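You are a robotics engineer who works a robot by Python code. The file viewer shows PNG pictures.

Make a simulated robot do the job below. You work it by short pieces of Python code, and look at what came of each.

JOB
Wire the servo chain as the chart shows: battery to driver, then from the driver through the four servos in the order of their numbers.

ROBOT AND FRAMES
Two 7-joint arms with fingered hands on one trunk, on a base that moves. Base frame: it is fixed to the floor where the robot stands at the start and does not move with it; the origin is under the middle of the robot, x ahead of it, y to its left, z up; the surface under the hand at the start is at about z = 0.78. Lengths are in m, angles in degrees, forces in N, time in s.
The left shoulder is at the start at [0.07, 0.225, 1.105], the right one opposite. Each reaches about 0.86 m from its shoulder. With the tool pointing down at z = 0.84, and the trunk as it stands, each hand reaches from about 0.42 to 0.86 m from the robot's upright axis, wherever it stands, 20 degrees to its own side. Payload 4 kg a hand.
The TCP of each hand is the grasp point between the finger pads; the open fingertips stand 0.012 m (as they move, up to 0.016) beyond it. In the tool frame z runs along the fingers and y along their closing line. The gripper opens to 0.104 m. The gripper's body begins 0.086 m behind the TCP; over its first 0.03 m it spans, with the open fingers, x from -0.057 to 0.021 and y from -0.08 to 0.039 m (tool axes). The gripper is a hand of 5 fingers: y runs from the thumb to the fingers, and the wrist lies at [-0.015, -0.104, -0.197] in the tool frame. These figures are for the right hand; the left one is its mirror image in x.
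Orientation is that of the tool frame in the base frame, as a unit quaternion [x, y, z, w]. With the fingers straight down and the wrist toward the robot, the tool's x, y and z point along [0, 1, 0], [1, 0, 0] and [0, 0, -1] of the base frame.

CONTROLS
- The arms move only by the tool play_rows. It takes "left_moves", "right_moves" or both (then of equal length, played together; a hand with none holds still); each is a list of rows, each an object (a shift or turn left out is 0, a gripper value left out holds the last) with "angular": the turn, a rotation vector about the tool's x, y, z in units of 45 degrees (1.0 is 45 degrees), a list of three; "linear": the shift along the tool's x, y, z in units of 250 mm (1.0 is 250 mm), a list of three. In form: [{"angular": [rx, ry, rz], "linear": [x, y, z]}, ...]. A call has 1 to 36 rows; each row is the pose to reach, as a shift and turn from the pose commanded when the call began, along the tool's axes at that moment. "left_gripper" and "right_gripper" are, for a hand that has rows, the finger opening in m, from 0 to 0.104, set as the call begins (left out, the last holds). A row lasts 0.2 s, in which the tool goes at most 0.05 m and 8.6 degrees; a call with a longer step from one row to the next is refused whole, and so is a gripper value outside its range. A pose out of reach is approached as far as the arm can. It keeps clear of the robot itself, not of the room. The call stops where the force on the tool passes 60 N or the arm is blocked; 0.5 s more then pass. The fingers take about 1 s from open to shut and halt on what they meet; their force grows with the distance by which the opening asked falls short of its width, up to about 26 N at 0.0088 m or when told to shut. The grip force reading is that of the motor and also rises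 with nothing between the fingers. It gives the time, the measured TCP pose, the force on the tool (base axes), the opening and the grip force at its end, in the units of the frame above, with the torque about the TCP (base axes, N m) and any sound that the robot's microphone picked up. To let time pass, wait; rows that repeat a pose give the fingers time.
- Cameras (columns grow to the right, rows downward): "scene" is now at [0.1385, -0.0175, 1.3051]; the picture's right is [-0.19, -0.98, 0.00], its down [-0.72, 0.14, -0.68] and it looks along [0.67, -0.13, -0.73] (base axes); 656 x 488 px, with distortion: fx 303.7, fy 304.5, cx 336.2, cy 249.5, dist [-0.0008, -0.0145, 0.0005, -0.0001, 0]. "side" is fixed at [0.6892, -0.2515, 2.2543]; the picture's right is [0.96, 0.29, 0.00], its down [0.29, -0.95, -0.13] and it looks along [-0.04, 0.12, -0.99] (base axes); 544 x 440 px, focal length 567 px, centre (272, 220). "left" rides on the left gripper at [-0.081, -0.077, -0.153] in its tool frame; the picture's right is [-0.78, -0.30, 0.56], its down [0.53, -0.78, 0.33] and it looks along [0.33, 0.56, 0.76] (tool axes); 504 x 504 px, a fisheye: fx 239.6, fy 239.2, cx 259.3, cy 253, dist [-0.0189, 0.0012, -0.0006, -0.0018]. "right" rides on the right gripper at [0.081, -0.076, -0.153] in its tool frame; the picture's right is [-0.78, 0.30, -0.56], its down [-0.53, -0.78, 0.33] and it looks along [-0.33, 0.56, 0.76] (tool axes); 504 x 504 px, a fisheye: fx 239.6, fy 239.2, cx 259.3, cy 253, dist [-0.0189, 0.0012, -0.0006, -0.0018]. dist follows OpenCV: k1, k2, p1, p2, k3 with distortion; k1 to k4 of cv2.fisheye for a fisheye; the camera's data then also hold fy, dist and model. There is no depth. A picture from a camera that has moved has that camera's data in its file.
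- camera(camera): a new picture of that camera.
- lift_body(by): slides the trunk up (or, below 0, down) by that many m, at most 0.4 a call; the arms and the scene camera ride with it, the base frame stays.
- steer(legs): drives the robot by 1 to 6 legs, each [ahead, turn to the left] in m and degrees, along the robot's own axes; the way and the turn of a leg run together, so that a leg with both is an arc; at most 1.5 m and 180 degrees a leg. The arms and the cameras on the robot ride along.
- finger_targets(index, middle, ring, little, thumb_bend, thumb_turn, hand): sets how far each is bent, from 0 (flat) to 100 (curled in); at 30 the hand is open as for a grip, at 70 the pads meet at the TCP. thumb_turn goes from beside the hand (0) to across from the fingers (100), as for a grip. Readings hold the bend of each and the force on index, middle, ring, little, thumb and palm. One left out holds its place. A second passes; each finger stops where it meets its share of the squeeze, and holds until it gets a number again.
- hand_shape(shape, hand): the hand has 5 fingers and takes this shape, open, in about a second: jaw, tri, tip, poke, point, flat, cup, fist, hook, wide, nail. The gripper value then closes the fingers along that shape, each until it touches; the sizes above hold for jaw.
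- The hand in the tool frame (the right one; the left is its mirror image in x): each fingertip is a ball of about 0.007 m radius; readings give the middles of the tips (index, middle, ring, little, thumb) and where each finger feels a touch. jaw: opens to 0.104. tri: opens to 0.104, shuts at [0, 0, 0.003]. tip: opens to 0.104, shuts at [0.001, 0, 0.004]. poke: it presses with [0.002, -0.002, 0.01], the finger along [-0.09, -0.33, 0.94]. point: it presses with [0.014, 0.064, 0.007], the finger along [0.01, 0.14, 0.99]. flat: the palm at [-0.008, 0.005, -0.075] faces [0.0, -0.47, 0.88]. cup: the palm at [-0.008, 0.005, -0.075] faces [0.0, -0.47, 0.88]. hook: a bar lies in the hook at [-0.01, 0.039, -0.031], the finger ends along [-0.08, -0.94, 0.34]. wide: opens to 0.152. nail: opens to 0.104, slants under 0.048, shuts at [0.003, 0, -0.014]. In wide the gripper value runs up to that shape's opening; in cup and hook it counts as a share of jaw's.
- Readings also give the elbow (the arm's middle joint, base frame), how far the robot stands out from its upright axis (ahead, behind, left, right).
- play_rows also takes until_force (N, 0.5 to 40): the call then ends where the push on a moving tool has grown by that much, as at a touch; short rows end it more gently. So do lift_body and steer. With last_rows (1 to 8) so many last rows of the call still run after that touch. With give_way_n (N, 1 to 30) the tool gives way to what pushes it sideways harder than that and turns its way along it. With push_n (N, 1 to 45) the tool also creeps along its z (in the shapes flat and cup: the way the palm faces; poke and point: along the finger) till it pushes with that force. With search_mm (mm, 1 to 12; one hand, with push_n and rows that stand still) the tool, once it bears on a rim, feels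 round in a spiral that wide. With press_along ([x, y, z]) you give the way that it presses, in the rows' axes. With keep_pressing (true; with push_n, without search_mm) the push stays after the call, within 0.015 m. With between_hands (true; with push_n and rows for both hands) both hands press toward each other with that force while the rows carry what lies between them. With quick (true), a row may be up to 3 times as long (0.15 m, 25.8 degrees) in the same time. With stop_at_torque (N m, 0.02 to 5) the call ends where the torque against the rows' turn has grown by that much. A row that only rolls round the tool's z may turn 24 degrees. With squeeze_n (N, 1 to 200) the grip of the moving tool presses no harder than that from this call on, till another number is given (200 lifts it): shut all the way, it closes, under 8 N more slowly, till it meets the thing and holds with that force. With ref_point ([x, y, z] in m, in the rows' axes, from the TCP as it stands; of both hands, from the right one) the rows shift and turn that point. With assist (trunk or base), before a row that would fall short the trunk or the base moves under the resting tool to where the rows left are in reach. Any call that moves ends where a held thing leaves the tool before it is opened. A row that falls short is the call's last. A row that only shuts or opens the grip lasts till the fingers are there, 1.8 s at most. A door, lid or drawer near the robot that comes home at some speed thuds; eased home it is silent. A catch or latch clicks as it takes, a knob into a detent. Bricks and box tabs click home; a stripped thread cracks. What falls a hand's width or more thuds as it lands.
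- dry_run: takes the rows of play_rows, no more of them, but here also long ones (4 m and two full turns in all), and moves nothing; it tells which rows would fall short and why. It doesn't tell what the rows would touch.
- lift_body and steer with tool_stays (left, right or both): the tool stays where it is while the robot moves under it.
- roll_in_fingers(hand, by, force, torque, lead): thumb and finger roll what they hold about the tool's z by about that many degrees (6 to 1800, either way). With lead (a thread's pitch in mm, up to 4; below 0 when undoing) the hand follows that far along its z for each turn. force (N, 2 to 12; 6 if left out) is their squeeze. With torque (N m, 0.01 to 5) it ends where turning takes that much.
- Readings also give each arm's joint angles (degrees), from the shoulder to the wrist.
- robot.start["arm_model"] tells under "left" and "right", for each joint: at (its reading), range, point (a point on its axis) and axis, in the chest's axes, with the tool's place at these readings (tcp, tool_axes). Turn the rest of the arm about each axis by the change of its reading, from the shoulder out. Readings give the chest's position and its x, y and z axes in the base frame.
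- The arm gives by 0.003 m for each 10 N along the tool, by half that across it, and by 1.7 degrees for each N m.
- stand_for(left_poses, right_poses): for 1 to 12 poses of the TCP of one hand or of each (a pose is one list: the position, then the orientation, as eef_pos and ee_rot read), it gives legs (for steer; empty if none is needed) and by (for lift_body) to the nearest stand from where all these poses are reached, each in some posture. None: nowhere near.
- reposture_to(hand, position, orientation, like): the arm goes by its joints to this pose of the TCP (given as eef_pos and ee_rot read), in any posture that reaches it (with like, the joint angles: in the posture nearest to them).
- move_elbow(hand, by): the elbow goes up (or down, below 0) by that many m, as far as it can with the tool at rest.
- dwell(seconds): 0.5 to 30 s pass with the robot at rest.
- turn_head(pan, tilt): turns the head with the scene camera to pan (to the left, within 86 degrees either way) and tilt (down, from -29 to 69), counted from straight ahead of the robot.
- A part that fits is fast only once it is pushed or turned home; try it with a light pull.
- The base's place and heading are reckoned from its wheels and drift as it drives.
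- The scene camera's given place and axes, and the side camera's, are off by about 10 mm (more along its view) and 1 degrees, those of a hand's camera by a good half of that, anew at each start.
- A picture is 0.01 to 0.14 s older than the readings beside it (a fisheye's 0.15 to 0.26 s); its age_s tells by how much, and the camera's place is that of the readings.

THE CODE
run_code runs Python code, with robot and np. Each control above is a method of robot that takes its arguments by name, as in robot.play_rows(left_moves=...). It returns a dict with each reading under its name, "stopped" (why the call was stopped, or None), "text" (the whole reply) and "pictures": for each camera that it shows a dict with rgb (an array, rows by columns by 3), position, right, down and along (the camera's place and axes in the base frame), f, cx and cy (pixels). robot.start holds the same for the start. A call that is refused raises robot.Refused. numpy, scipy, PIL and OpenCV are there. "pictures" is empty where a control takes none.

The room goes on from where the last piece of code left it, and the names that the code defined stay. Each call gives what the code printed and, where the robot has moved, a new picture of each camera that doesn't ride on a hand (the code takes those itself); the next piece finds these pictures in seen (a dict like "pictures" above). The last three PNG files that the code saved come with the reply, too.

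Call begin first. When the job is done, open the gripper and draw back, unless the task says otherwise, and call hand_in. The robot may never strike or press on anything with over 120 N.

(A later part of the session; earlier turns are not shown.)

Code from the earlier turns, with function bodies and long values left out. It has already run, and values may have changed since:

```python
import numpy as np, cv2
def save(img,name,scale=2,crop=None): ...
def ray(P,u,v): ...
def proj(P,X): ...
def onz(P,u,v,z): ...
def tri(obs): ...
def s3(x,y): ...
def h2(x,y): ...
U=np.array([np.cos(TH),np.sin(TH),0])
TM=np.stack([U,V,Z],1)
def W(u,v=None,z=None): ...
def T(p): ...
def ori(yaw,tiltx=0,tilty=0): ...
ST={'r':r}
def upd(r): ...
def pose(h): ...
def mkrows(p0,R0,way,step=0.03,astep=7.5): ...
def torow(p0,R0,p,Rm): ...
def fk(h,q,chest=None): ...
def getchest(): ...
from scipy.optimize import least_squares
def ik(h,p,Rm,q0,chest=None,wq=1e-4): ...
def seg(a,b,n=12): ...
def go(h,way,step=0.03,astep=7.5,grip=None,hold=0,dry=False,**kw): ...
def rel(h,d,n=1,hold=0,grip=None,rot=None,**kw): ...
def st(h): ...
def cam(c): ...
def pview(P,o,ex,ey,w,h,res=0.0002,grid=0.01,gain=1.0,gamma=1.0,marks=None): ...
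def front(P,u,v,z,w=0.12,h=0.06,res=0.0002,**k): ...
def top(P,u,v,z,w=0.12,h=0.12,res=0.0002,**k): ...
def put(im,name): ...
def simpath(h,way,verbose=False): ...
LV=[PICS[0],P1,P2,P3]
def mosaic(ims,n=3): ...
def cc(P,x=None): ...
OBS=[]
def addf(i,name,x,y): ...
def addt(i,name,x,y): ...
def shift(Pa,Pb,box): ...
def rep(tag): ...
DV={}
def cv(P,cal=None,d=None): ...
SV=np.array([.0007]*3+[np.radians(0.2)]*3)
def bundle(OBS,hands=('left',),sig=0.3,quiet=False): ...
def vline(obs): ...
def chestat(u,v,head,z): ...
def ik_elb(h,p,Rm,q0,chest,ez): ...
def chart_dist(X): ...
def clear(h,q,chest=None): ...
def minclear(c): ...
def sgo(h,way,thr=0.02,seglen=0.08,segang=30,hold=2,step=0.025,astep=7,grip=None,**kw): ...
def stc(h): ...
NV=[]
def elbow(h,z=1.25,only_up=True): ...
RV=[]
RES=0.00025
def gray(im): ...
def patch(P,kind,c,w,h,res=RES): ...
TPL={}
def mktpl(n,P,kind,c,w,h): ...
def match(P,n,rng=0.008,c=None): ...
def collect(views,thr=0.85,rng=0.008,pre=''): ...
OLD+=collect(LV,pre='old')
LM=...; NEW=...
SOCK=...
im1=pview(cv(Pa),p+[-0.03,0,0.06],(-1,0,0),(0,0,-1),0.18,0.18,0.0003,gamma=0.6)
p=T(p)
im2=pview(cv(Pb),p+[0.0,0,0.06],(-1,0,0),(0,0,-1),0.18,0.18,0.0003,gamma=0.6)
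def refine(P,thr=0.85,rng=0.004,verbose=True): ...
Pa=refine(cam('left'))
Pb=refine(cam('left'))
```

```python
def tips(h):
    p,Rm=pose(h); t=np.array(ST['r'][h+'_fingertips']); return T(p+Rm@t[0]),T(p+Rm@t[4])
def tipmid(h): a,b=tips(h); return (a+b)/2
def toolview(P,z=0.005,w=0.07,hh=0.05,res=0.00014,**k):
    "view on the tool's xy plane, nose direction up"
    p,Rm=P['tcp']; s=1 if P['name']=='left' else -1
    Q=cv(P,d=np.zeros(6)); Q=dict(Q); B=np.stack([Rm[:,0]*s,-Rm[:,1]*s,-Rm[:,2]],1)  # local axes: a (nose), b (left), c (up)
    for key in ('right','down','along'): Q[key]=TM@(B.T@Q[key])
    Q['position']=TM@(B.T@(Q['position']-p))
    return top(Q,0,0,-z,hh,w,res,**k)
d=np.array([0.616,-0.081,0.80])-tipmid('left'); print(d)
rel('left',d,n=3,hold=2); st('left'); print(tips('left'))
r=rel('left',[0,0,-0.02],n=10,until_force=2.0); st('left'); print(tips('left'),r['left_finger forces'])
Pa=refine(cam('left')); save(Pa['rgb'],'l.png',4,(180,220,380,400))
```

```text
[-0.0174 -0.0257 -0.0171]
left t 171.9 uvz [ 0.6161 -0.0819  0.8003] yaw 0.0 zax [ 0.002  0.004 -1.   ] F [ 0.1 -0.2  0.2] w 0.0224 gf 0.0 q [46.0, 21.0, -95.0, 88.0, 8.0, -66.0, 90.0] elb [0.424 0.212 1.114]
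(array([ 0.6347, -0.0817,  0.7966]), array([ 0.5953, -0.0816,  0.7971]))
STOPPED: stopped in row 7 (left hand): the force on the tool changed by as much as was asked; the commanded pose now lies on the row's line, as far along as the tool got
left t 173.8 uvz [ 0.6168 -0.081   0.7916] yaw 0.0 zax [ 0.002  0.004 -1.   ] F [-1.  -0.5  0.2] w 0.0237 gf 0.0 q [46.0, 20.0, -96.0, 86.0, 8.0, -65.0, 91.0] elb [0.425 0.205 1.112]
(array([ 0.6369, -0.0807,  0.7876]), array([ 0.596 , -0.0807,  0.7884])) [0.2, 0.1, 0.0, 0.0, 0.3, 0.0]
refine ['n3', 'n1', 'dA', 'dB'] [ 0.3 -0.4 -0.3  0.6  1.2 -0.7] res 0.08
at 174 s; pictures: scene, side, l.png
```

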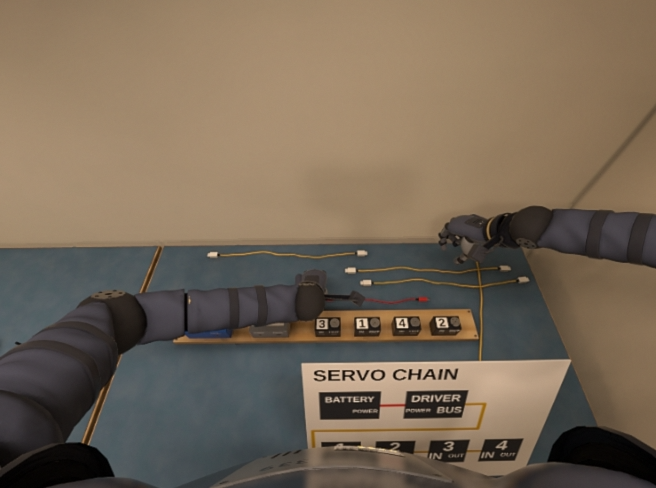

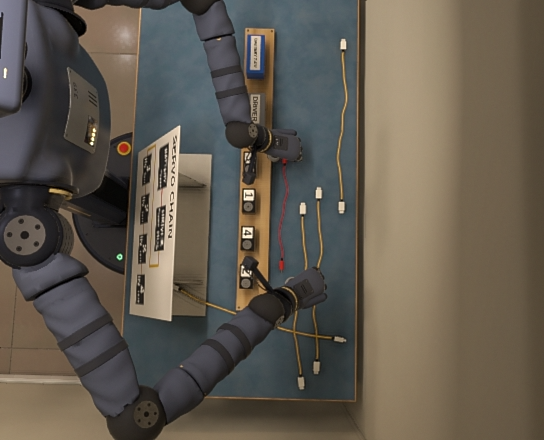

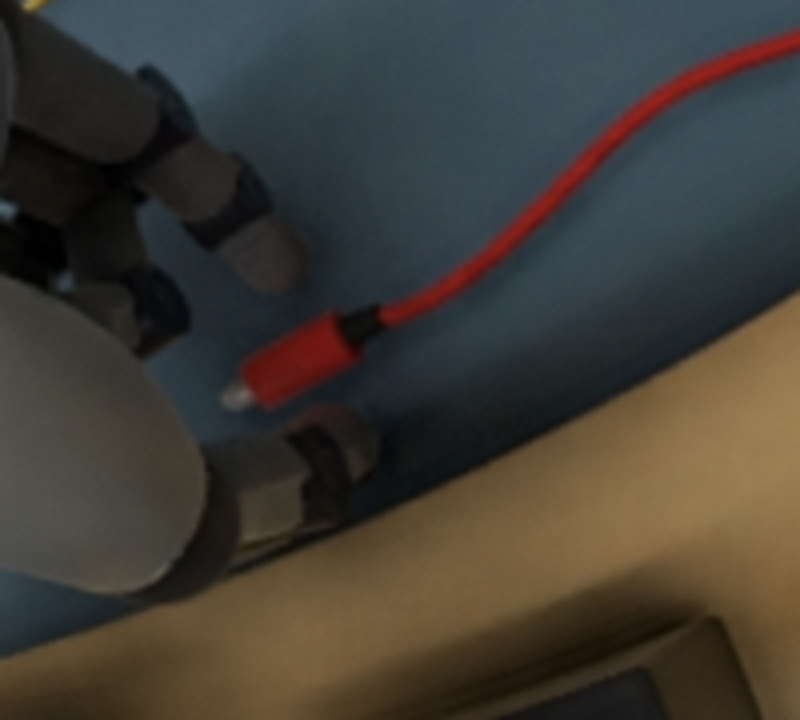

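```python
def fing(h):
    r=ST['r']; print('  tips',r[h+'_fingertips'][0],r[h+'_fingertips'][4],'forces',r[h+'_finger forces'],'bend',r[h+'_bend'],'w',r[h+'_grip_width'])
r=upd(robot.play_rows(left_moves=[{}],left_gripper=0.0,squeeze_n=15)); st('left'); fing('left'); print(r['text'][-600:])
Pa=refine(cam('left'))
r=rel('left',[0,0,0.03],n=6,hold=2); st('left'); fing('left')
Pb=refine(cam('left'))
def crop(P,s=5):
    box=(205,255,325,365) if P['name']=='left' else (185,255,305,365)
    x0,y0,x1,y1=box; a=cv2.resize(P['rgb'][y0:y1,x0:x1],None,fx=s,fy=s,interpolation=cv2.INTER_CUBIC)
    return np.clip(255*(a/255.)**0.7,0,255).astype(np.uint8)
put(mosaic([crop(Pa),crop(Pb)],2),'l.png')
```

```text
left t 174.5 uvz [ 0.6175 -0.0799  0.7926] yaw 0.0 zax [ 0.005  0.004 -1.   ] F [-0.1  0.5  1.6] w 0.0052 gf 0.1 q [46.0, 21.0, -96.0, 86.0, 8.0, -65.0, 91.0] elb [0.423 0.205 1.111]
  tips [-0.0013, 0.0111, 0.0046] [0.0, -0.0127, 0.003] forces [1.1, 0.1, 0.1, 0.0, 0.6, 0.0] bend [65.0, 93.0, 95.0, 96.0, 67.0, 100.0] w 0.0052
tips: [[0.0006, 0.0226, 0.0041], [-0.0091, -0.0047, -0.0476], [-0.0249, -0.007, -0.0553], [-0.0367, -0.0082, -0.062], [-0.0008, -0.0225, 0.0025]]
right_joint angles: [82.9, 61.9, -118.2, 100.2, 57.0, -22.2, 31.0]
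right_elbow: [0.5317, -0.5, 1.302]
left joints allow a turn about the tool's z of: [70.0, -100.0]
trunk travel left (down, up): [-0.827, 0.113]
robot x, y, heading: [0.161, -0.0848, 16.4]
stands out: [0.578, 0.27, 0.39, 0.583]
chest position: [0.1596, -0.0822, 1.3318]
chest axes: [[0.9593, 0.2823, -0.0001], [-0.2823, 0.9593, 0.0001], [0.0001, -0.0001, 1.0]]
head pan, tilt: [0.0, 54.9]
refine ['n3', 'dA', 'dB'] [-0.5 -0.2  1.5  2.7  0.5 -0.2] res 0.04
left t 176.5 uvz [ 0.6166 -0.0802  0.8222] yaw 0.0 zax [ 0.002  0.004 -1.   ] F [-0.6 -0.9 -0.6] w 0.0018 gf 5.0 q [48.0, 22.0, -94.0, 92.0, 10.0, -69.0, 89.0] elb [0.428 0.216 1.123]
  tips [-0.0008, 0.0083, 0.0043] [-0.0002, -0.0116, 0.003] forces [4.2, 0.1, 0.1, 0.0, 4.0, 0.0] bend [67.0, 96.0, 98.0, 99.0, 68.0, 100.0] w 0.0018
refine ['n3', 'n1', 'dA', 'dB'] [-0.1  0.9  0.3  0.1  1.2  0.3] res 0.03
at 177 s; pictures: scene, side, l.png
```

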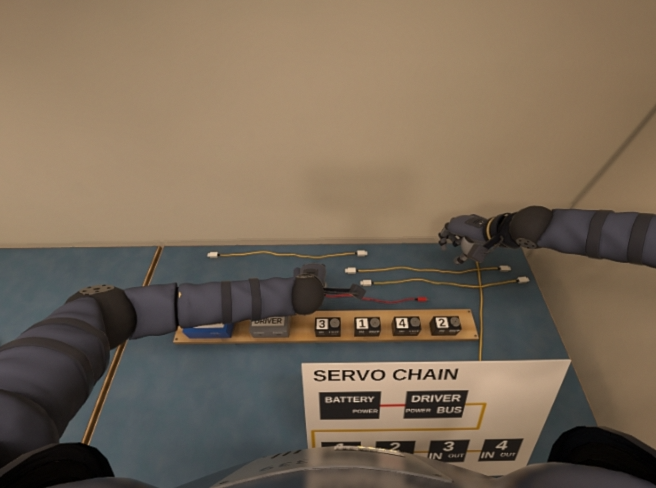

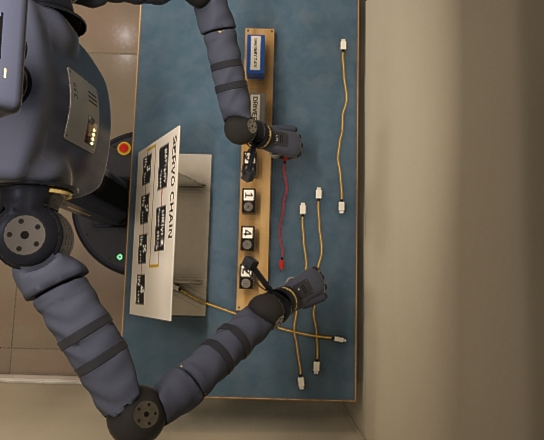

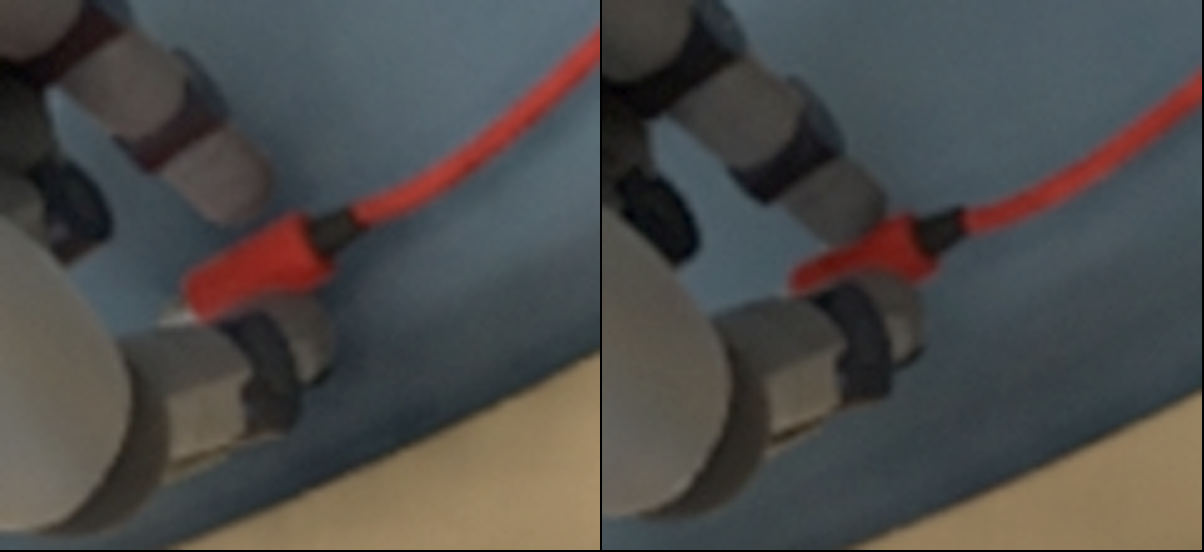

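```python
r=upd(robot.dwell(seconds=1.0)); fing('left'); print(r['left_grip_force'])
r=rel('left',[0,-0.01,0.06],n=6,hold=2); st('left'); fing('left')
sgo('right',[(W(0.72,-0.30,0.90),ori(70,-10,0)),(W(0.73,-0.16,0.85),ori(90,-35,0))],hold=3); stc('right')
Pa=refine(cam('right')); save(Pa['rgb'],'r.png',2)
m=tipmid('left'); print(m,tips('left'),T(Pa['position']))
put(pview(Pa,m+[0,0,0.005],(-1,0,0),(0,0,-1),0.08,0.06,0.0001,gamma=0.7),'f.png')
```

```text
tips [-0.0008, 0.0083, 0.0043] [-0.0002, -0.0116, 0.003] forces [4.3, 0.1, 0.1, 0.0, 4.0, 0.1] bend [67.0, 96.0, 98.0, 99.0, 68.0, 100.0] w 0.0018
4.5
left t 179.2 uvz [ 0.6187 -0.0912  0.8831] yaw 0.0 zax [ 0.002  0.004 -1.   ] F [0.1 0.1 0.5] w 0.0018 gf 5.5 q [52.0, 23.0, -92.0, 100.0, 15.0, -77.0, 87.0] elb [0.441 0.218 1.143]
  tips [-0.0008, 0.0083, 0.0043] [-0.0002, -0.0116, 0.003] forces [4.2, 0.0, 0.0, 0.0, 4.0, 0.0] bend [67.0, 96.0, 98.0, 99.0, 68.0, 100.0] w 0.0018
ABORT before [ 0.73 -0.16  0.85] {'up': (0.072, 0.295), 'fore': (0.084, 0.051), 'wrist': (0.31, 0.041), 'cam': (0.245, 0.156)} 0.0033012596718775093
right t 182.6 uvz [ 0.7242 -0.2289  0.8743] yaw 79.6 zax [ 0.045  0.374 -0.926] F [-0.1  0.5  0.5] w 0.0303 gf 0.0 q [53.0, 29.0, -77.0, 49.0, 138.0, -52.0, -98.0] elb [ 0.445 -0.487  1.155]
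    {'up': (0.068, 0.24), 'fore': (0.078, 0.068), 'wrist': (0.284, 0.046), 'cam': (0.217, 0.168)}
refine ['n3', 'n1'] [ 0.  -0.   0.1 -0.4  0.3  0. ] res 0.02
[ 0.6152 -0.091   0.8792] (array([ 0.6251, -0.0913,  0.8786]), array([ 0.6052, -0.0907,  0.8799])) [ 0.6166 -0.3398  0.9869]
at 183 s; pictures: scene, side, r.png, f.png
```

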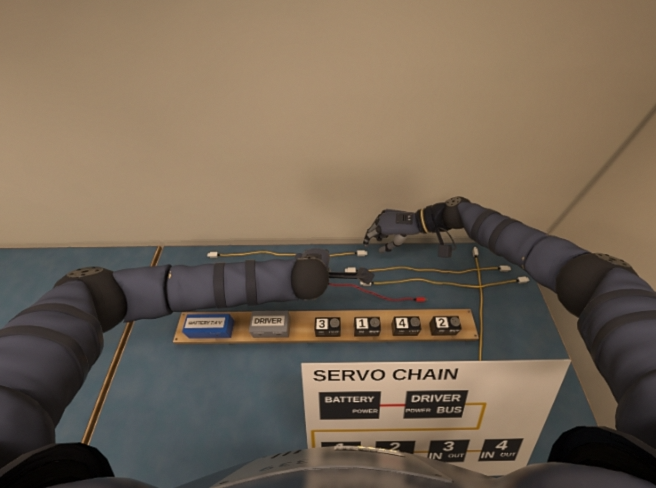

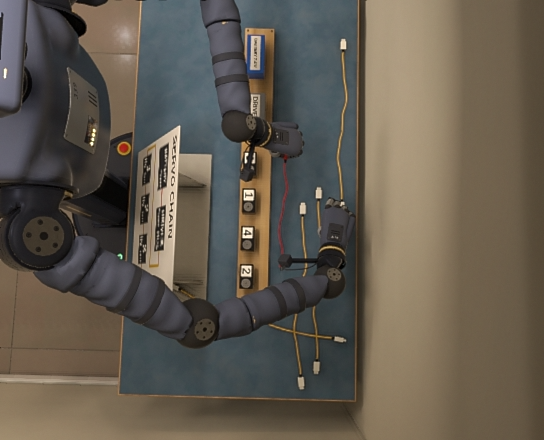

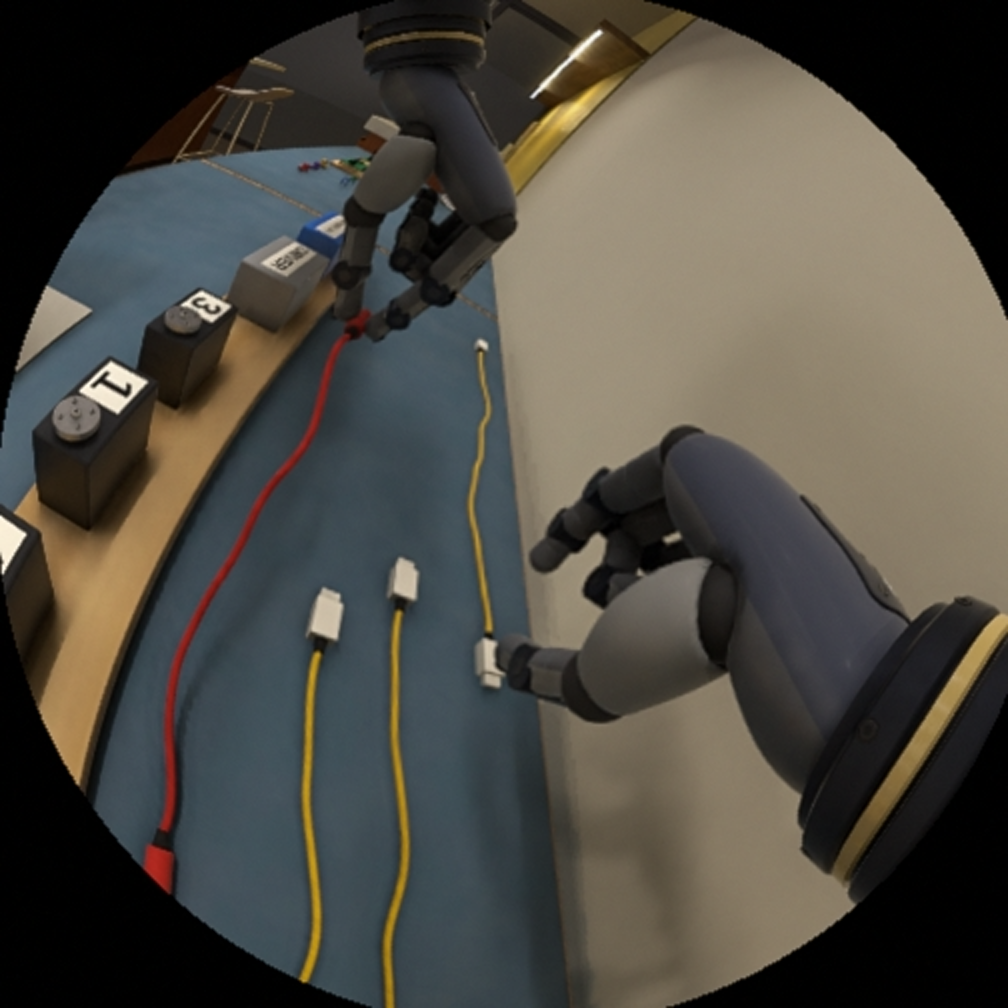

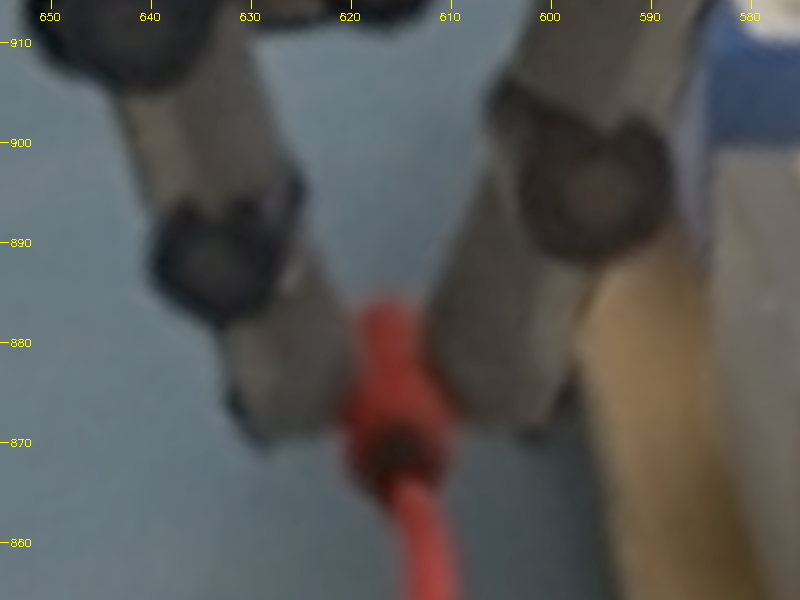

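```python
sgo('right',(W(0.68,-0.30,0.90),ori(60,0,0)))
r=rel('left',[0,0.02,-0.08],n=6,hold=1); st('left')
r=rel('left',[0,0,-0.016],n=8,until_force=2.0); st('left'); fing('left')
r=upd(robot.play_rows(left_moves=[{}],left_gripper=0.022)); r=upd(robot.play_rows(left_moves=[{}]*3)); fing('left')
Pa=refine(cam('left')); print(tips('left'))
r=upd(robot.play_rows(left_moves=[{}]*6,push_n=4)); st('left'); fing('left'); print(tips('left'))
Pb=refine(cam('left'))
put(mosaic([crop(Pa),crop(Pb),top(Pa,0.615,-0.07,0.785,0.084,0.07,0.00014)],2),'l.png')
```

```text
left t 186.9 uvz [ 0.619  -0.07    0.8017] yaw 0.0 zax [ 0.002  0.004 -1.   ] F [-0.1  1.3  0.5] w 0.0018 gf 5.1 q [47.0, 23.0, -95.0, 89.0, 9.0, -65.0, 90.0] elb [0.422 0.216 1.12 ]
STOPPED: stopped in row 6 (left hand): the force on the tool changed by as much as was asked; the commanded pose now lies on the row's line, as far along as the tool got
left t 188.7 uvz [ 0.6188 -0.0705  0.793 ] yaw 0.0 zax [ 0.002  0.004 -1.   ] F [-0.5 -0.2  1.1] w 0.0018 gf 5.0 q [46.0, 22.0, -95.0, 87.0, 8.0, -64.0, 90.0] elb [0.422 0.213 1.115]
  tips [-0.0008, 0.0083, 0.0043] [-0.0002, -0.0116, 0.003] forces [4.6, 0.0, 0.1, 0.0, 4.7, 0.0] bend [67.0, 96.0, 98.0, 99.0, 68.0, 100.0] w 0.0018
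  tips [0.0001, 0.0193, 0.0052] [-0.0005, -0.0188, 0.0032] forces [0.0, 0.0, 0.0, 0.1, 0.1, 0.0] bend [60.0, 93.0, 95.0, 96.0, 62.0, 100.0] w 0.0196
refine ['n3', 'dA', 'dB'] [-0.5 -0.2 -0.   0.1 -1.9  1.2] res 0.07
(array([ 0.638 , -0.0709,  0.7882]), array([ 0.5999, -0.0715,  0.7902]))
left t 192.5 uvz [ 0.6182 -0.0706  0.7915] yaw 0.0 zax [ 0.002  0.004 -1.   ] F [0.2 0.5 1.5] w 0.0249 gf 1.2 q [46.0, 22.0, -95.0, 87.0, 8.0, -64.0, 90.0] elb [0.421 0.212 1.111]
  tips [-0.0003, 0.0169, 0.0028] [0.0008, -0.0182, 0.0018] forces [1.3, 0.0, 0.0, 0.1, 0.0, 0.1] bend [62.0, 93.0, 95.0, 96.0, 60.0, 100.0] w 0.0249
(array([ 0.6351, -0.0709,  0.7887]), array([ 0.6   , -0.0698,  0.7897]))
refine ['n3', 'dA', 'dB'] [-0.4  0.6  0.1 -0.2  1.1 -0.3] res 0.05
at 193 s; pictures: scene, side, l.png
```

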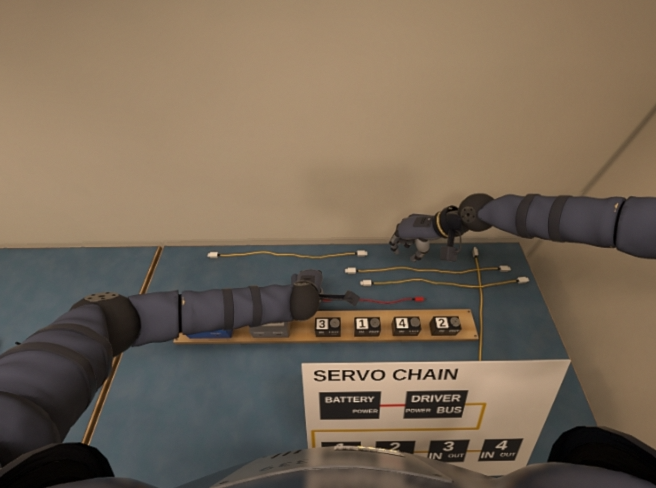

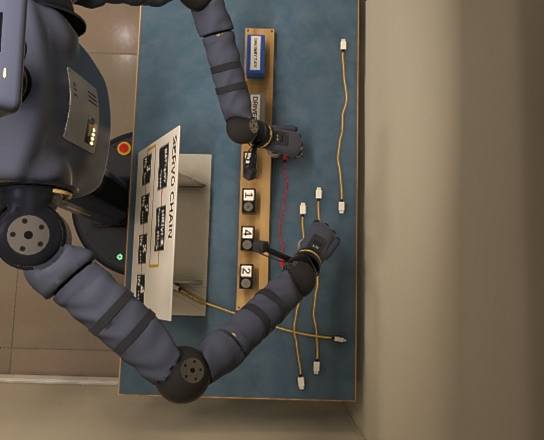

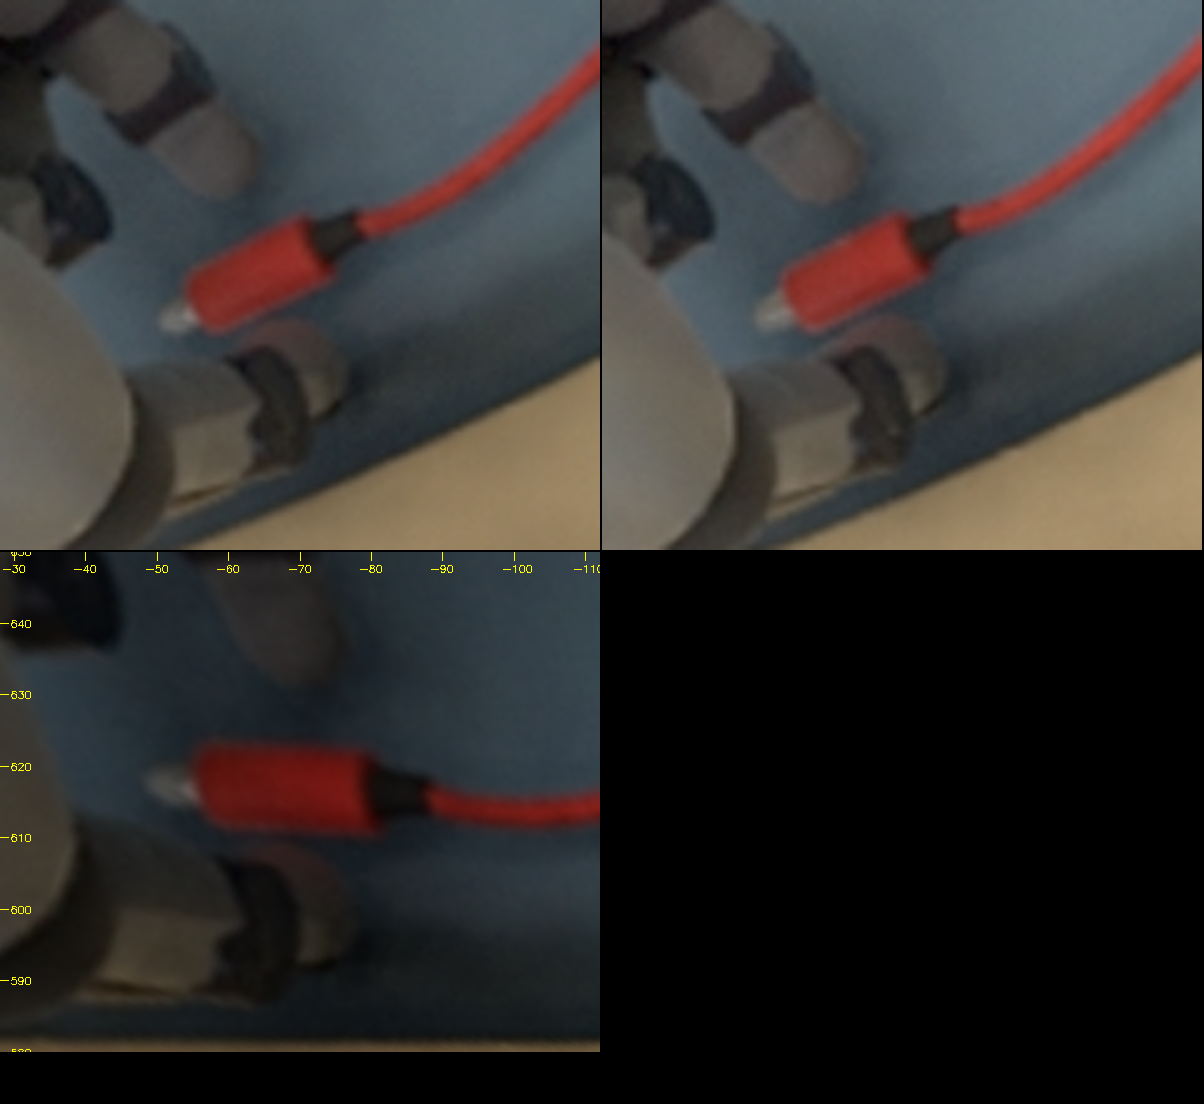

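```python
r=upd(robot.play_rows(left_moves=[{}]*8,left_gripper=0.0,squeeze_n=15,push_n=3)); st('left'); fing('left'); print(tips('left'))
for i in range(2):
    r=upd(robot.dwell(seconds=0.7)); fing('left'); print(r['left_grip_force'],r['left_ft_force'])
Pa=refine(cam('left'))
r=rel('left',[0,0,0.02],n=5,hold=3); st('left'); fing('left')
Pb=refine(cam('left'))
put(mosaic([crop(Pa),crop(Pb)],2),'l.png'); print(r['text'][:1200])
```

```text
left t 195.1 uvz [ 0.6168 -0.0719  0.7913] yaw 0.0 zax [ 0.002  0.004 -1.   ] F [-0.6  0.3  3.4] w 0.0155 gf 5.7 q [46.0, 22.0, -95.0, 87.0, 7.0, -64.0, 90.0] elb [0.419 0.212 1.112]
  tips [-0.0011, 0.0101, 0.0023] [0.0003, -0.0112, 0.0017] forces [2.5, 0.0, 0.1, 0.0, 3.7, 0.0] bend [69.0, 97.0, 98.0, 100.0, 65.0, 100.0] w 0.0155
(array([ 0.6269, -0.0729,  0.789 ]), array([ 0.6056, -0.0716,  0.7896]))
  tips [-0.0011, 0.0101, 0.0023] [0.0003, -0.0112, 0.0017] forces [2.5, 0.0, 0.0, 0.0, 3.9, 0.1] bend [69.0, 97.0, 98.0, 100.0, 65.0, 100.0] w 0.0155
5.7 [-0.5, 0.4, 2.8]
  tips [-0.0011, 0.0101, 0.0023] [0.0003, -0.0112, 0.0017] forces [2.5, 0.1, 0.1, 0.1, 3.8, 0.0] bend [69.0, 97.0, 98.0, 100.0, 65.0, 100.0] w 0.0155
5.2 [0.0, -0.7, 3.8]
refine ['n3', 'dA', 'dB'] [ 0.4 -0.9  0.1  1.3 -0.2 -0.2] res 0.07
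left t 198.2 uvz [ 0.6188 -0.07    0.8105] yaw 0.0 zax [ 0.002  0.004 -1.   ] F [ 0.2 -0.9  0.1] w 0.0099 gf 5.2 q [47.0, 23.0, -94.0, 90.0, 9.0, -66.0, 89.0] elb [0.422 0.218 1.119]
  tips [-0.0011, 0.0101, 0.0023] [-0.001, -0.0095, 0.0017] forces [2.4, 0.1, 0.1, 0.0, 2.6, 0.0] bend [68.0, 96.0, 98.0, 100.0, 67.0, 100.0] w 0.0099
refine ['n3', 'n1', 'dA', 'dB'] [-0.6 -0.9  0.5  2.1  0.1 -2.5] res 0.1
time_s: 198.2
left_eef_pos: [0.615, 0.0979, 0.8105]
left_ee_rot: [0.605, 0.796, 0.002, -0.001]
left_ft_force: [0.4, -0.8, 0.1]
left_mean force: [-0.02, -0.22, -0.15]
left_torque: [0.01, -0.03, -0.01]
left_grip_width: 0.0099
left_grip_force: 5.2
left_shape: tip
left_bend: [68.0, 96.0, 98.0, 100.0, 67.0, 100.0]
left_finger forces: [2.4, 0.1, 0.1, 0.0, 2.6, 0.0]
left_fingertips: [[-0.0011, 0.0101, 0.0023], [0.0082, -0.0031, -0.0531], [0.0244, -0.0056, -0.061], [0.0353, -0.0072, -0.0656], [-0.001, -0.0095, 0.0017]]
left_touch: [[-0.0005, 0.0052, 0.0066], -, -, -, [-0.0014, -0.0054, 0.0055]]
left_joint angles: [46.8, 23.2, -93.9, 90.1, 8.8, -66.2, 89.2]
left_elbow: [0.3479, 0.323, 1.1193]
right_eef_pos: [0.7362, -0.1066, 0.9008]
right_ee_rot: [0.126, 0.992, 0.003, -0.002]
right_ft_force: [-0.2, -0.3, 0.7]
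right_mean force: [-0.06, 0.27, 0.12]
right_torque: [-0.01, 0.03, -0.03]
right_grip_width: 0.0303
right_grip_force: 0.0
right_shape: tip
right_bend: [58.0, 93.0, 95.0, 96.0, 59.0, 100.0]
right_finger forces: [0.1, 0.0, 0.0, 0.0, 0.0, 0.1]
right_fingertips: [[0.0006, 0.0226, 0.0041], [-0.0091, -0.0047, -0.0476], [-0.0249, -0.007, -0.0553], [-0.0367, -0.0082, -0.062], [-0.0008, -0.0225,
at 198 s; pictures: scene, side, l.png
```

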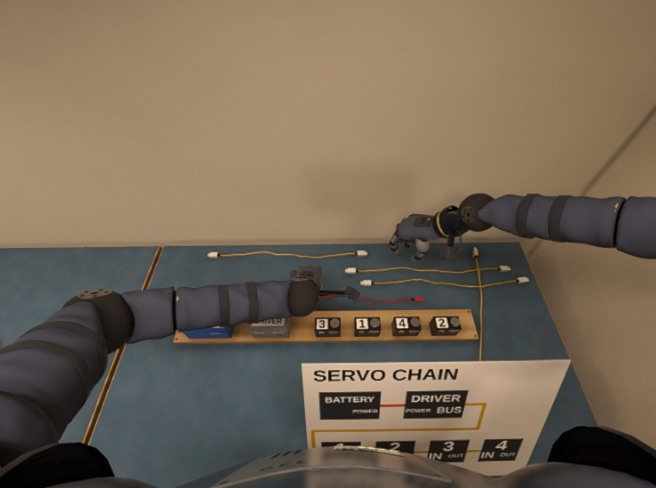

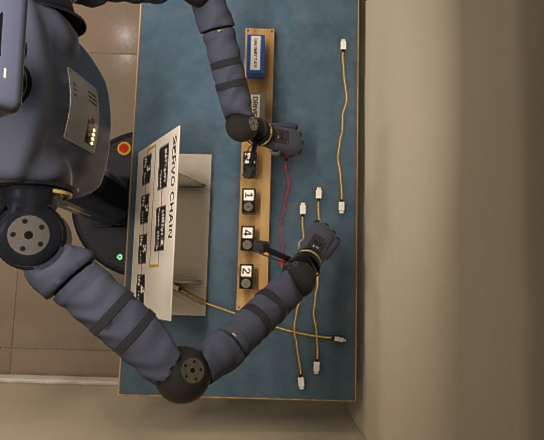

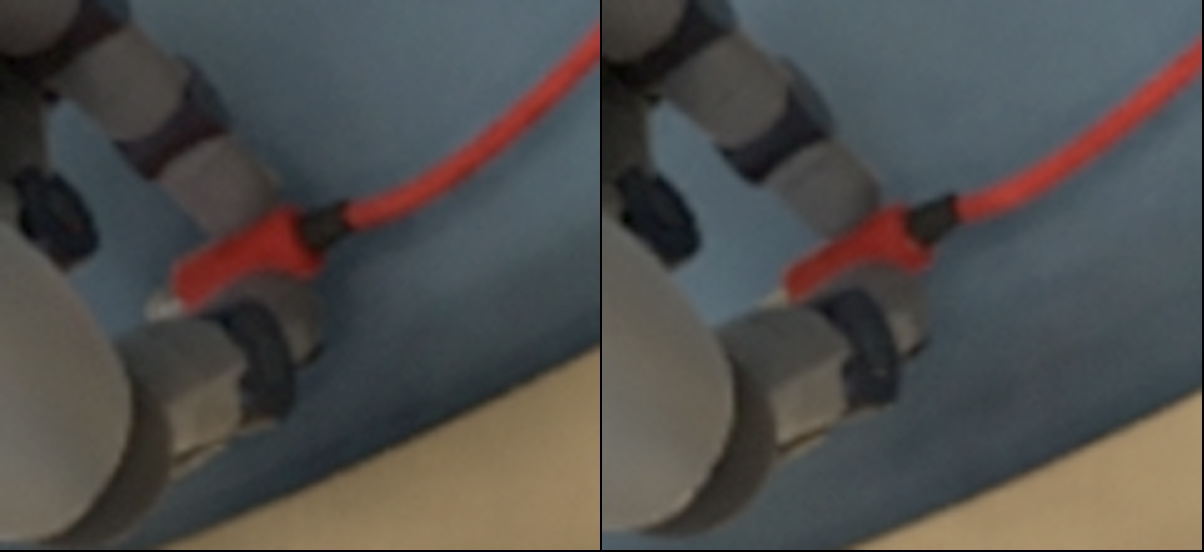

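```python
def fing(h):
    r=ST['r']; print('  tips',r[h+'_fingertips'][0],r[h+'_fingertips'][4],'forces',r[h+'_finger forces'],'bend',r[h+'_bend'],'w',r[h+'_grip_width'],'gf',r[h+'_grip_force'],'touch',r.get(h+'_touch'))
r=rel('left',[0,0,-0.012],n=3,hold=1)
r=upd(robot.play_rows(left_moves=[{}]*6,left_gripper=0.0,squeeze_n=200)); fing('left')
r=upd(robot.dwell(seconds=1)); fing('left')
Pa=refine(cam('left'))
put(mosaic([crop(Pb),crop(Pa)],2),'l.png')
```

```text
tips [-0.0014, 0.0097, 0.0039] [-0.001, -0.0095, 0.0017] forces [2.7, 0.0, 0.0, 0.0, 2.5, 0.0] bend [68.0, 96.0, 97.0, 98.0, 66.0, 100.0] w 0.0096 gf 4.8 touch [[-0.0011, 0.005, 0.0055], None, None, None, [-0.0015, -0.0045, 0.0049]]
  tips [-0.0014, 0.0097, 0.0039] [-0.001, -0.0095, 0.0017] forces [2.7, 0.1, 0.1, 0.1, 2.5, 0.0] bend [68.0, 96.0, 97.0, 98.0, 66.0, 100.0] w 0.0096 gf 5.3 touch [[-0.0006, 0.0043, 0.0062], None, None, None, [0.0003, -0.0041, 0.005]]
refine ['n3', 'dA', 'dB'] [ 0.3  0.6  0.5 -0.   3.  -3.8] res 0.11
at 202 s; pictures: scene, side, l.png
```

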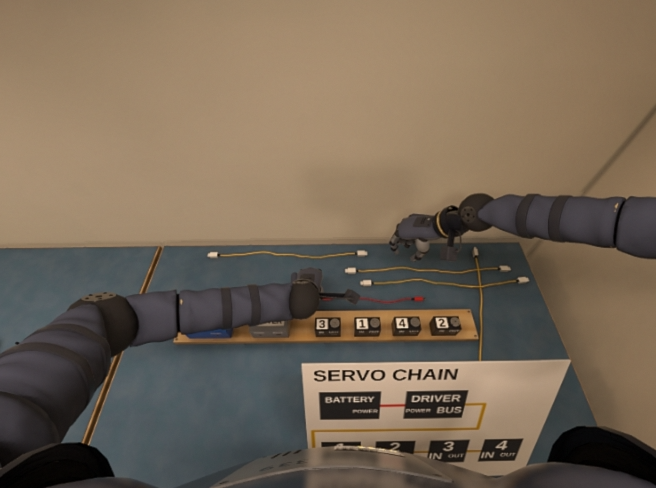

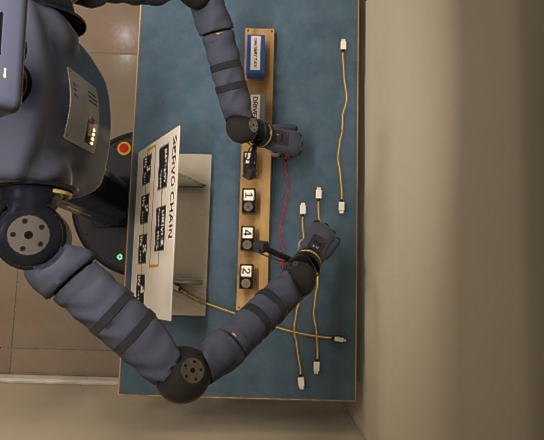

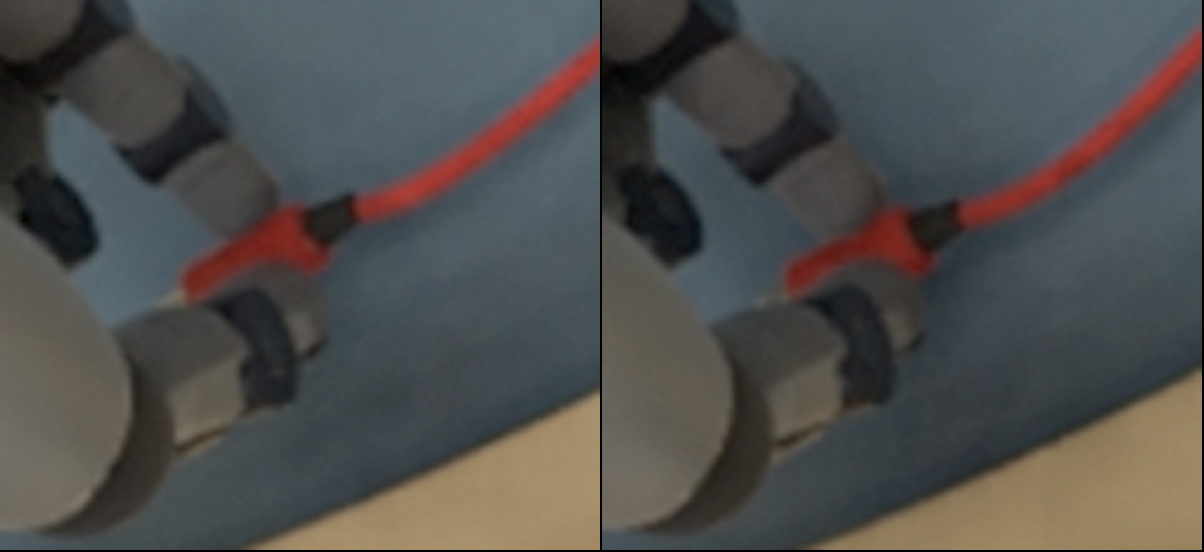

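```python
r=rel('left',[0,0,-0.012],n=6,until_force=1.5); st('left'); fing('left')
r=upd(robot.play_rows(left_moves=[{}]*4,left_gripper=0.020)); fing('left')
r=rel('left',[0,0,0.003],n=1,hold=2); fing('left'); print(tips('left'))
r=rel('left',[0,0,0],n=1,hold=2,rot=[0,-3,0]); st('left'); print(tips('left'))
r=rel('left',[0,0,-0.008],n=8,until_force=1.5); st('left'); fing('left'); print(tips('left'))
Pa=refine(cam('left'))
r=upd(robot.play_rows(left_moves=[{}]*8,left_gripper=0.0)); st('left'); fing('left'); print(tips('left'))
r=upd(robot.dwell(seconds=1)); fing('left')
Pb=refine(cam('left'))
r=rel('left',[0,0,0.012],n=4,hold=3); st('left'); fing('left')
Pc=refine(cam('left'))
put(mosaic([crop(Pa,4),crop(Pb,4),crop(Pc,4)],3),'l.png')
```

```text
STOPPED: stopped in row 4 (left hand): the force on the tool changed by as much as was asked; the commanded pose now lies on the row's line, as far along as the tool got
left t 202.9 uvz [ 0.6176 -0.0704  0.7932] yaw 0.0 zax [ 0.002  0.004 -1.   ] F [ 1.1 -0.1  0.4] w 0.0095 gf 4.7 q [45.0, 22.0, -94.0, 87.0, 7.0, -64.0, 90.0] elb [0.419 0.212 1.112]
  tips [-0.0017, 0.0086, 0.0038] [-0.001, -0.0095, 0.0017] forces [2.9, 0.0, 0.1, 0.1, 3.1, 0.1] bend [68.0, 96.0, 97.0, 98.0, 66.0, 100.0] w 0.0095 gf 4.7 touch [[-0.0001, 0.0052, 0.0064], None, None, None, [-0.0015, -0.0048, 0.0048]]
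  tips [-0.0004, 0.0163, 0.0038] [-0.0001, -0.0171, 0.0022] forces [0.0, 0.0, 0.0, 0.1, 0.0, 0.1] bend [62.0, 93.0, 95.0, 96.0, 62.0, 100.0] w 0.0209 gf 0.1 touch None
  tips [-0.0004, 0.0163, 0.0038] [-0.0001, -0.0171, 0.0022] forces [0.0, 0.0, 0.1, 0.1, 0.0, 0.0] bend [62.0, 93.0, 95.0, 96.0, 62.0, 100.0] w 0.021 gf 0.1 touch None
(array([ 0.636 , -0.0704,  0.7932]), array([ 0.6026, -0.0702,  0.7948]))
left t 205.9 uvz [ 0.6183 -0.0705  0.7961] yaw 0.0 zax [ 0.052  0.004 -0.999] F [ 0.6 -0.1  0.9] w 0.021 gf 0.1 q [44.0, 22.0, -94.0, 88.0, 3.0, -65.0, 92.0] elb [0.412 0.219 1.108]
(array([ 0.6348, -0.0709,  0.7932]), array([ 0.6014, -0.0706,  0.793 ]))
STOPPED: stopped in row 6 (left hand): the force on the tool changed by as much as was asked; the commanded pose now lies on the row's line, as far along as the tool got
left t 207.6 uvz [ 0.619  -0.07    0.7931] yaw 0.0 zax [ 0.052  0.004 -0.999] F [ 0.2  0.  -0.2] w 0.0218 gf 0.1 q [44.0, 22.0, -94.0, 88.0, 3.0, -65.0, 92.0] elb [0.411 0.215 1.105]
  tips [-0.0004, 0.0163, 0.0038] [0.0004, -0.0173, 0.0029] forces [0.0, 0.0, 0.1, 0.1, 0.4, 0.0] bend [62.0, 93.0, 95.0, 96.0, 62.0, 100.0] w 0.0218 gf 0.1 touch [None, None, None, None, [-0.0038, -0.0209, 0.0114]]
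(array([ 0.6355, -0.0703,  0.7902]), array([ 0.6019, -0.0696,  0.7893]))
refine ['n3', 'dA', 'dB'] [ 0.3 -0.6  0.4  1.6  0.3 -0.7] res 0.03
left t 210.4 uvz [ 0.6171 -0.0718  0.7962] yaw 0.0 zax [ 0.054  0.001 -0.999] F [-0.2  0.4  8.1] w 0.0041 gf 4.8 q [44.0, 22.0, -94.0, 88.0, 3.0, -65.0, 92.0] elb [0.413 0.217 1.104]
  tips [-0.0016, 0.0043, 0.0027] [0.0009, -0.0051, 0.001] forces [3.2, 0.0, 0.0, 0.0, 8.0, 0.1] bend [70.0, 95.0, 97.0, 98.0, 68.0, 100.0] w 0.0041 gf 4.8 touch [[-0.0007, 0.002, 0.0069], None, None, None, [0.001, -0.0038, 0.0059]]
(array([ 0.6215, -0.0734,  0.7937]), array([ 0.612 , -0.0709,  0.7949]))
  tips [-0.0016, 0.0043, 0.0027] [0.0009, -0.0051, 0.001] forces [3.2, 0.0, 0.0, 0.0, 7.9, 0.0] bend [71.0, 95.0, 97.0, 98.0, 68.0, 100.0] w 0.0046 gf 5.0 touch [[-0.001, 0.0028, 0.0074], None, None, None, [0.0007, -0.0031, 0.0056]]
refine ['n3', 'dA', 'dB'] [ 0.4 -0.7  0.6  1.8  0.3 -1.3] res 0.04
STOPPED: stopped in row 5 (left hand): the held thing left the tool; the commanded pose is now the measured one
left t 212.7 uvz [ 0.619  -0.0703  0.8016] yaw 0.0 zax [ 0.053  0.003 -0.999] F [ 0.1 -0.4 -0.9] w 0.0002 gf 26.1 q [44.0, 23.0, -94.0, 90.0, 3.0, -66.0, 91.0] elb [0.412 0.215 1.112]
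  tips [-0.0018, 0.0035, 0.0041] [0.0005, -0.0029, 0.0015] forces [0.0, 0.0, 0.1, 0.1, 0.0, 0.0] bend [70.0, 94.0, 96.0, 97.0, 70.0, 100.0] w 0.0002 gf 26.1 touch None
refine ['n3', 'dA', 'dB'] [-0.6 -0.7  0.2  1.1 -2.6  1. ] res 0.08
at 213 s; pictures: scene, side, l.png
```

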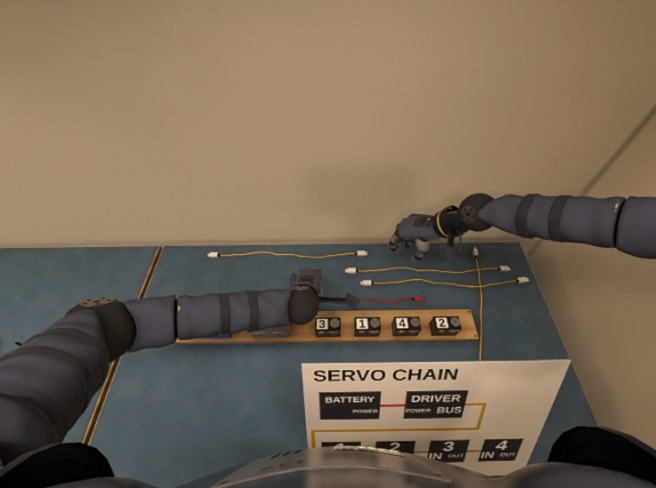

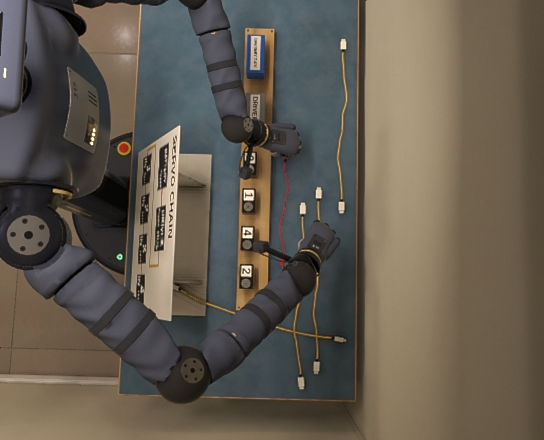

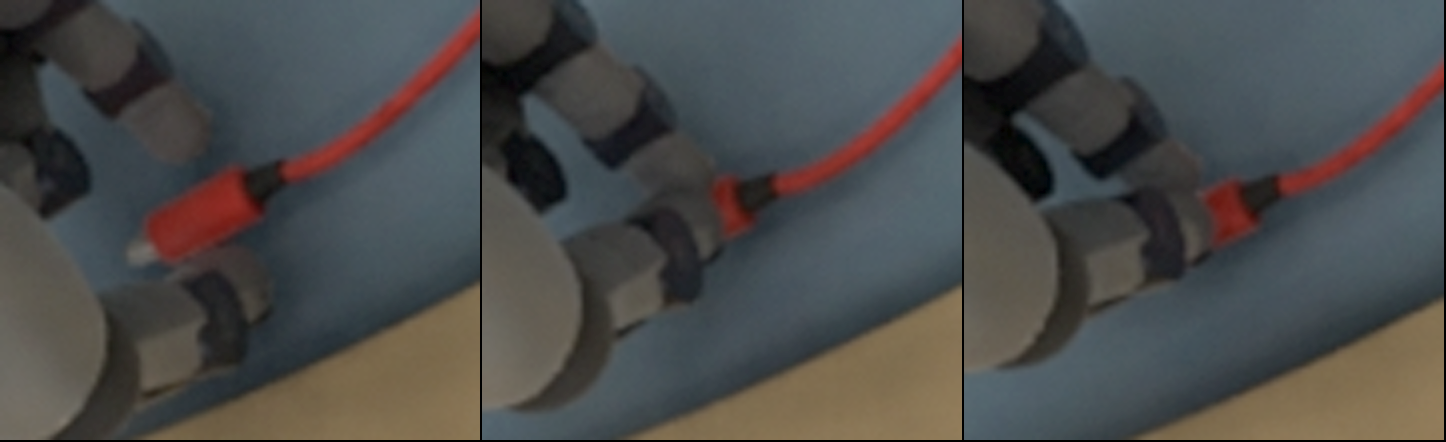

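```python
r=rel('left',[0,0,0.02],n=3,hold=1,rot=[0,3,0])
r=upd(robot.hand_shape(shape='nail',hand='left'))
r=upd(robot.play_rows(left_moves=[{}]*6,left_gripper=0.022)); fing('left'); print(tips('left'))
Pa=refine(cam('left'))
sgo('right',[(W(0.70,-0.24,0.86),ori(80,-15,0))],hold=3); stc('right')
Pr=refine(cam('right')); m=tipmid('left')
put(mosaic([top(Pa,0.615,-0.07,0.785,0.084,0.07,0.00014),pview(Pr,m+[0,0,0.0],(-1,0,0),(0,0,-1),0.084,0.07,0.00014,gamma=0.7)],2),'l.png')
```

```text
tips [-0.0019, 0.0185, -0.0141] [-0.0025, -0.0188, -0.0143] forces [0.0, 0.0, 0.1, 0.0, 0.1, 0.1] bend [72.0, 93.0, 95.0, 96.0, 50.0, 100.0] w 0.0229 gf 0.0 touch None
(array([ 0.6359, -0.0727,  0.8374]), array([ 0.5986, -0.0733,  0.8374]))
refine ['n3', 'n1', 'dA', 'dB'] [-0.1  0.2 -0.7 -1.7  0.4  0.2] res 0.02
right t 219.4 uvz [ 0.7006 -0.2398  0.8589] yaw 80.2 zax [ 0.045  0.254 -0.966] F [0.7 0.2 0.6] w 0.0303 gf 0.0 q [54.0, 34.0, -83.0, 59.0, 132.0, -44.0, -90.0] elb [ 0.439 -0.508  1.166]
    {'up': (0.078, 0.216), 'fore': (0.088, 0.09), 'wrist': (0.261, 0.068), 'cam': (0.196, 0.19)}
refine ['n3', 'n1', 'n4'] [ 0.1 -0.5 -0.4  0.8 -0.5  2.5] res 0.11
at 219 s; pictures: scene, side, l.png
```

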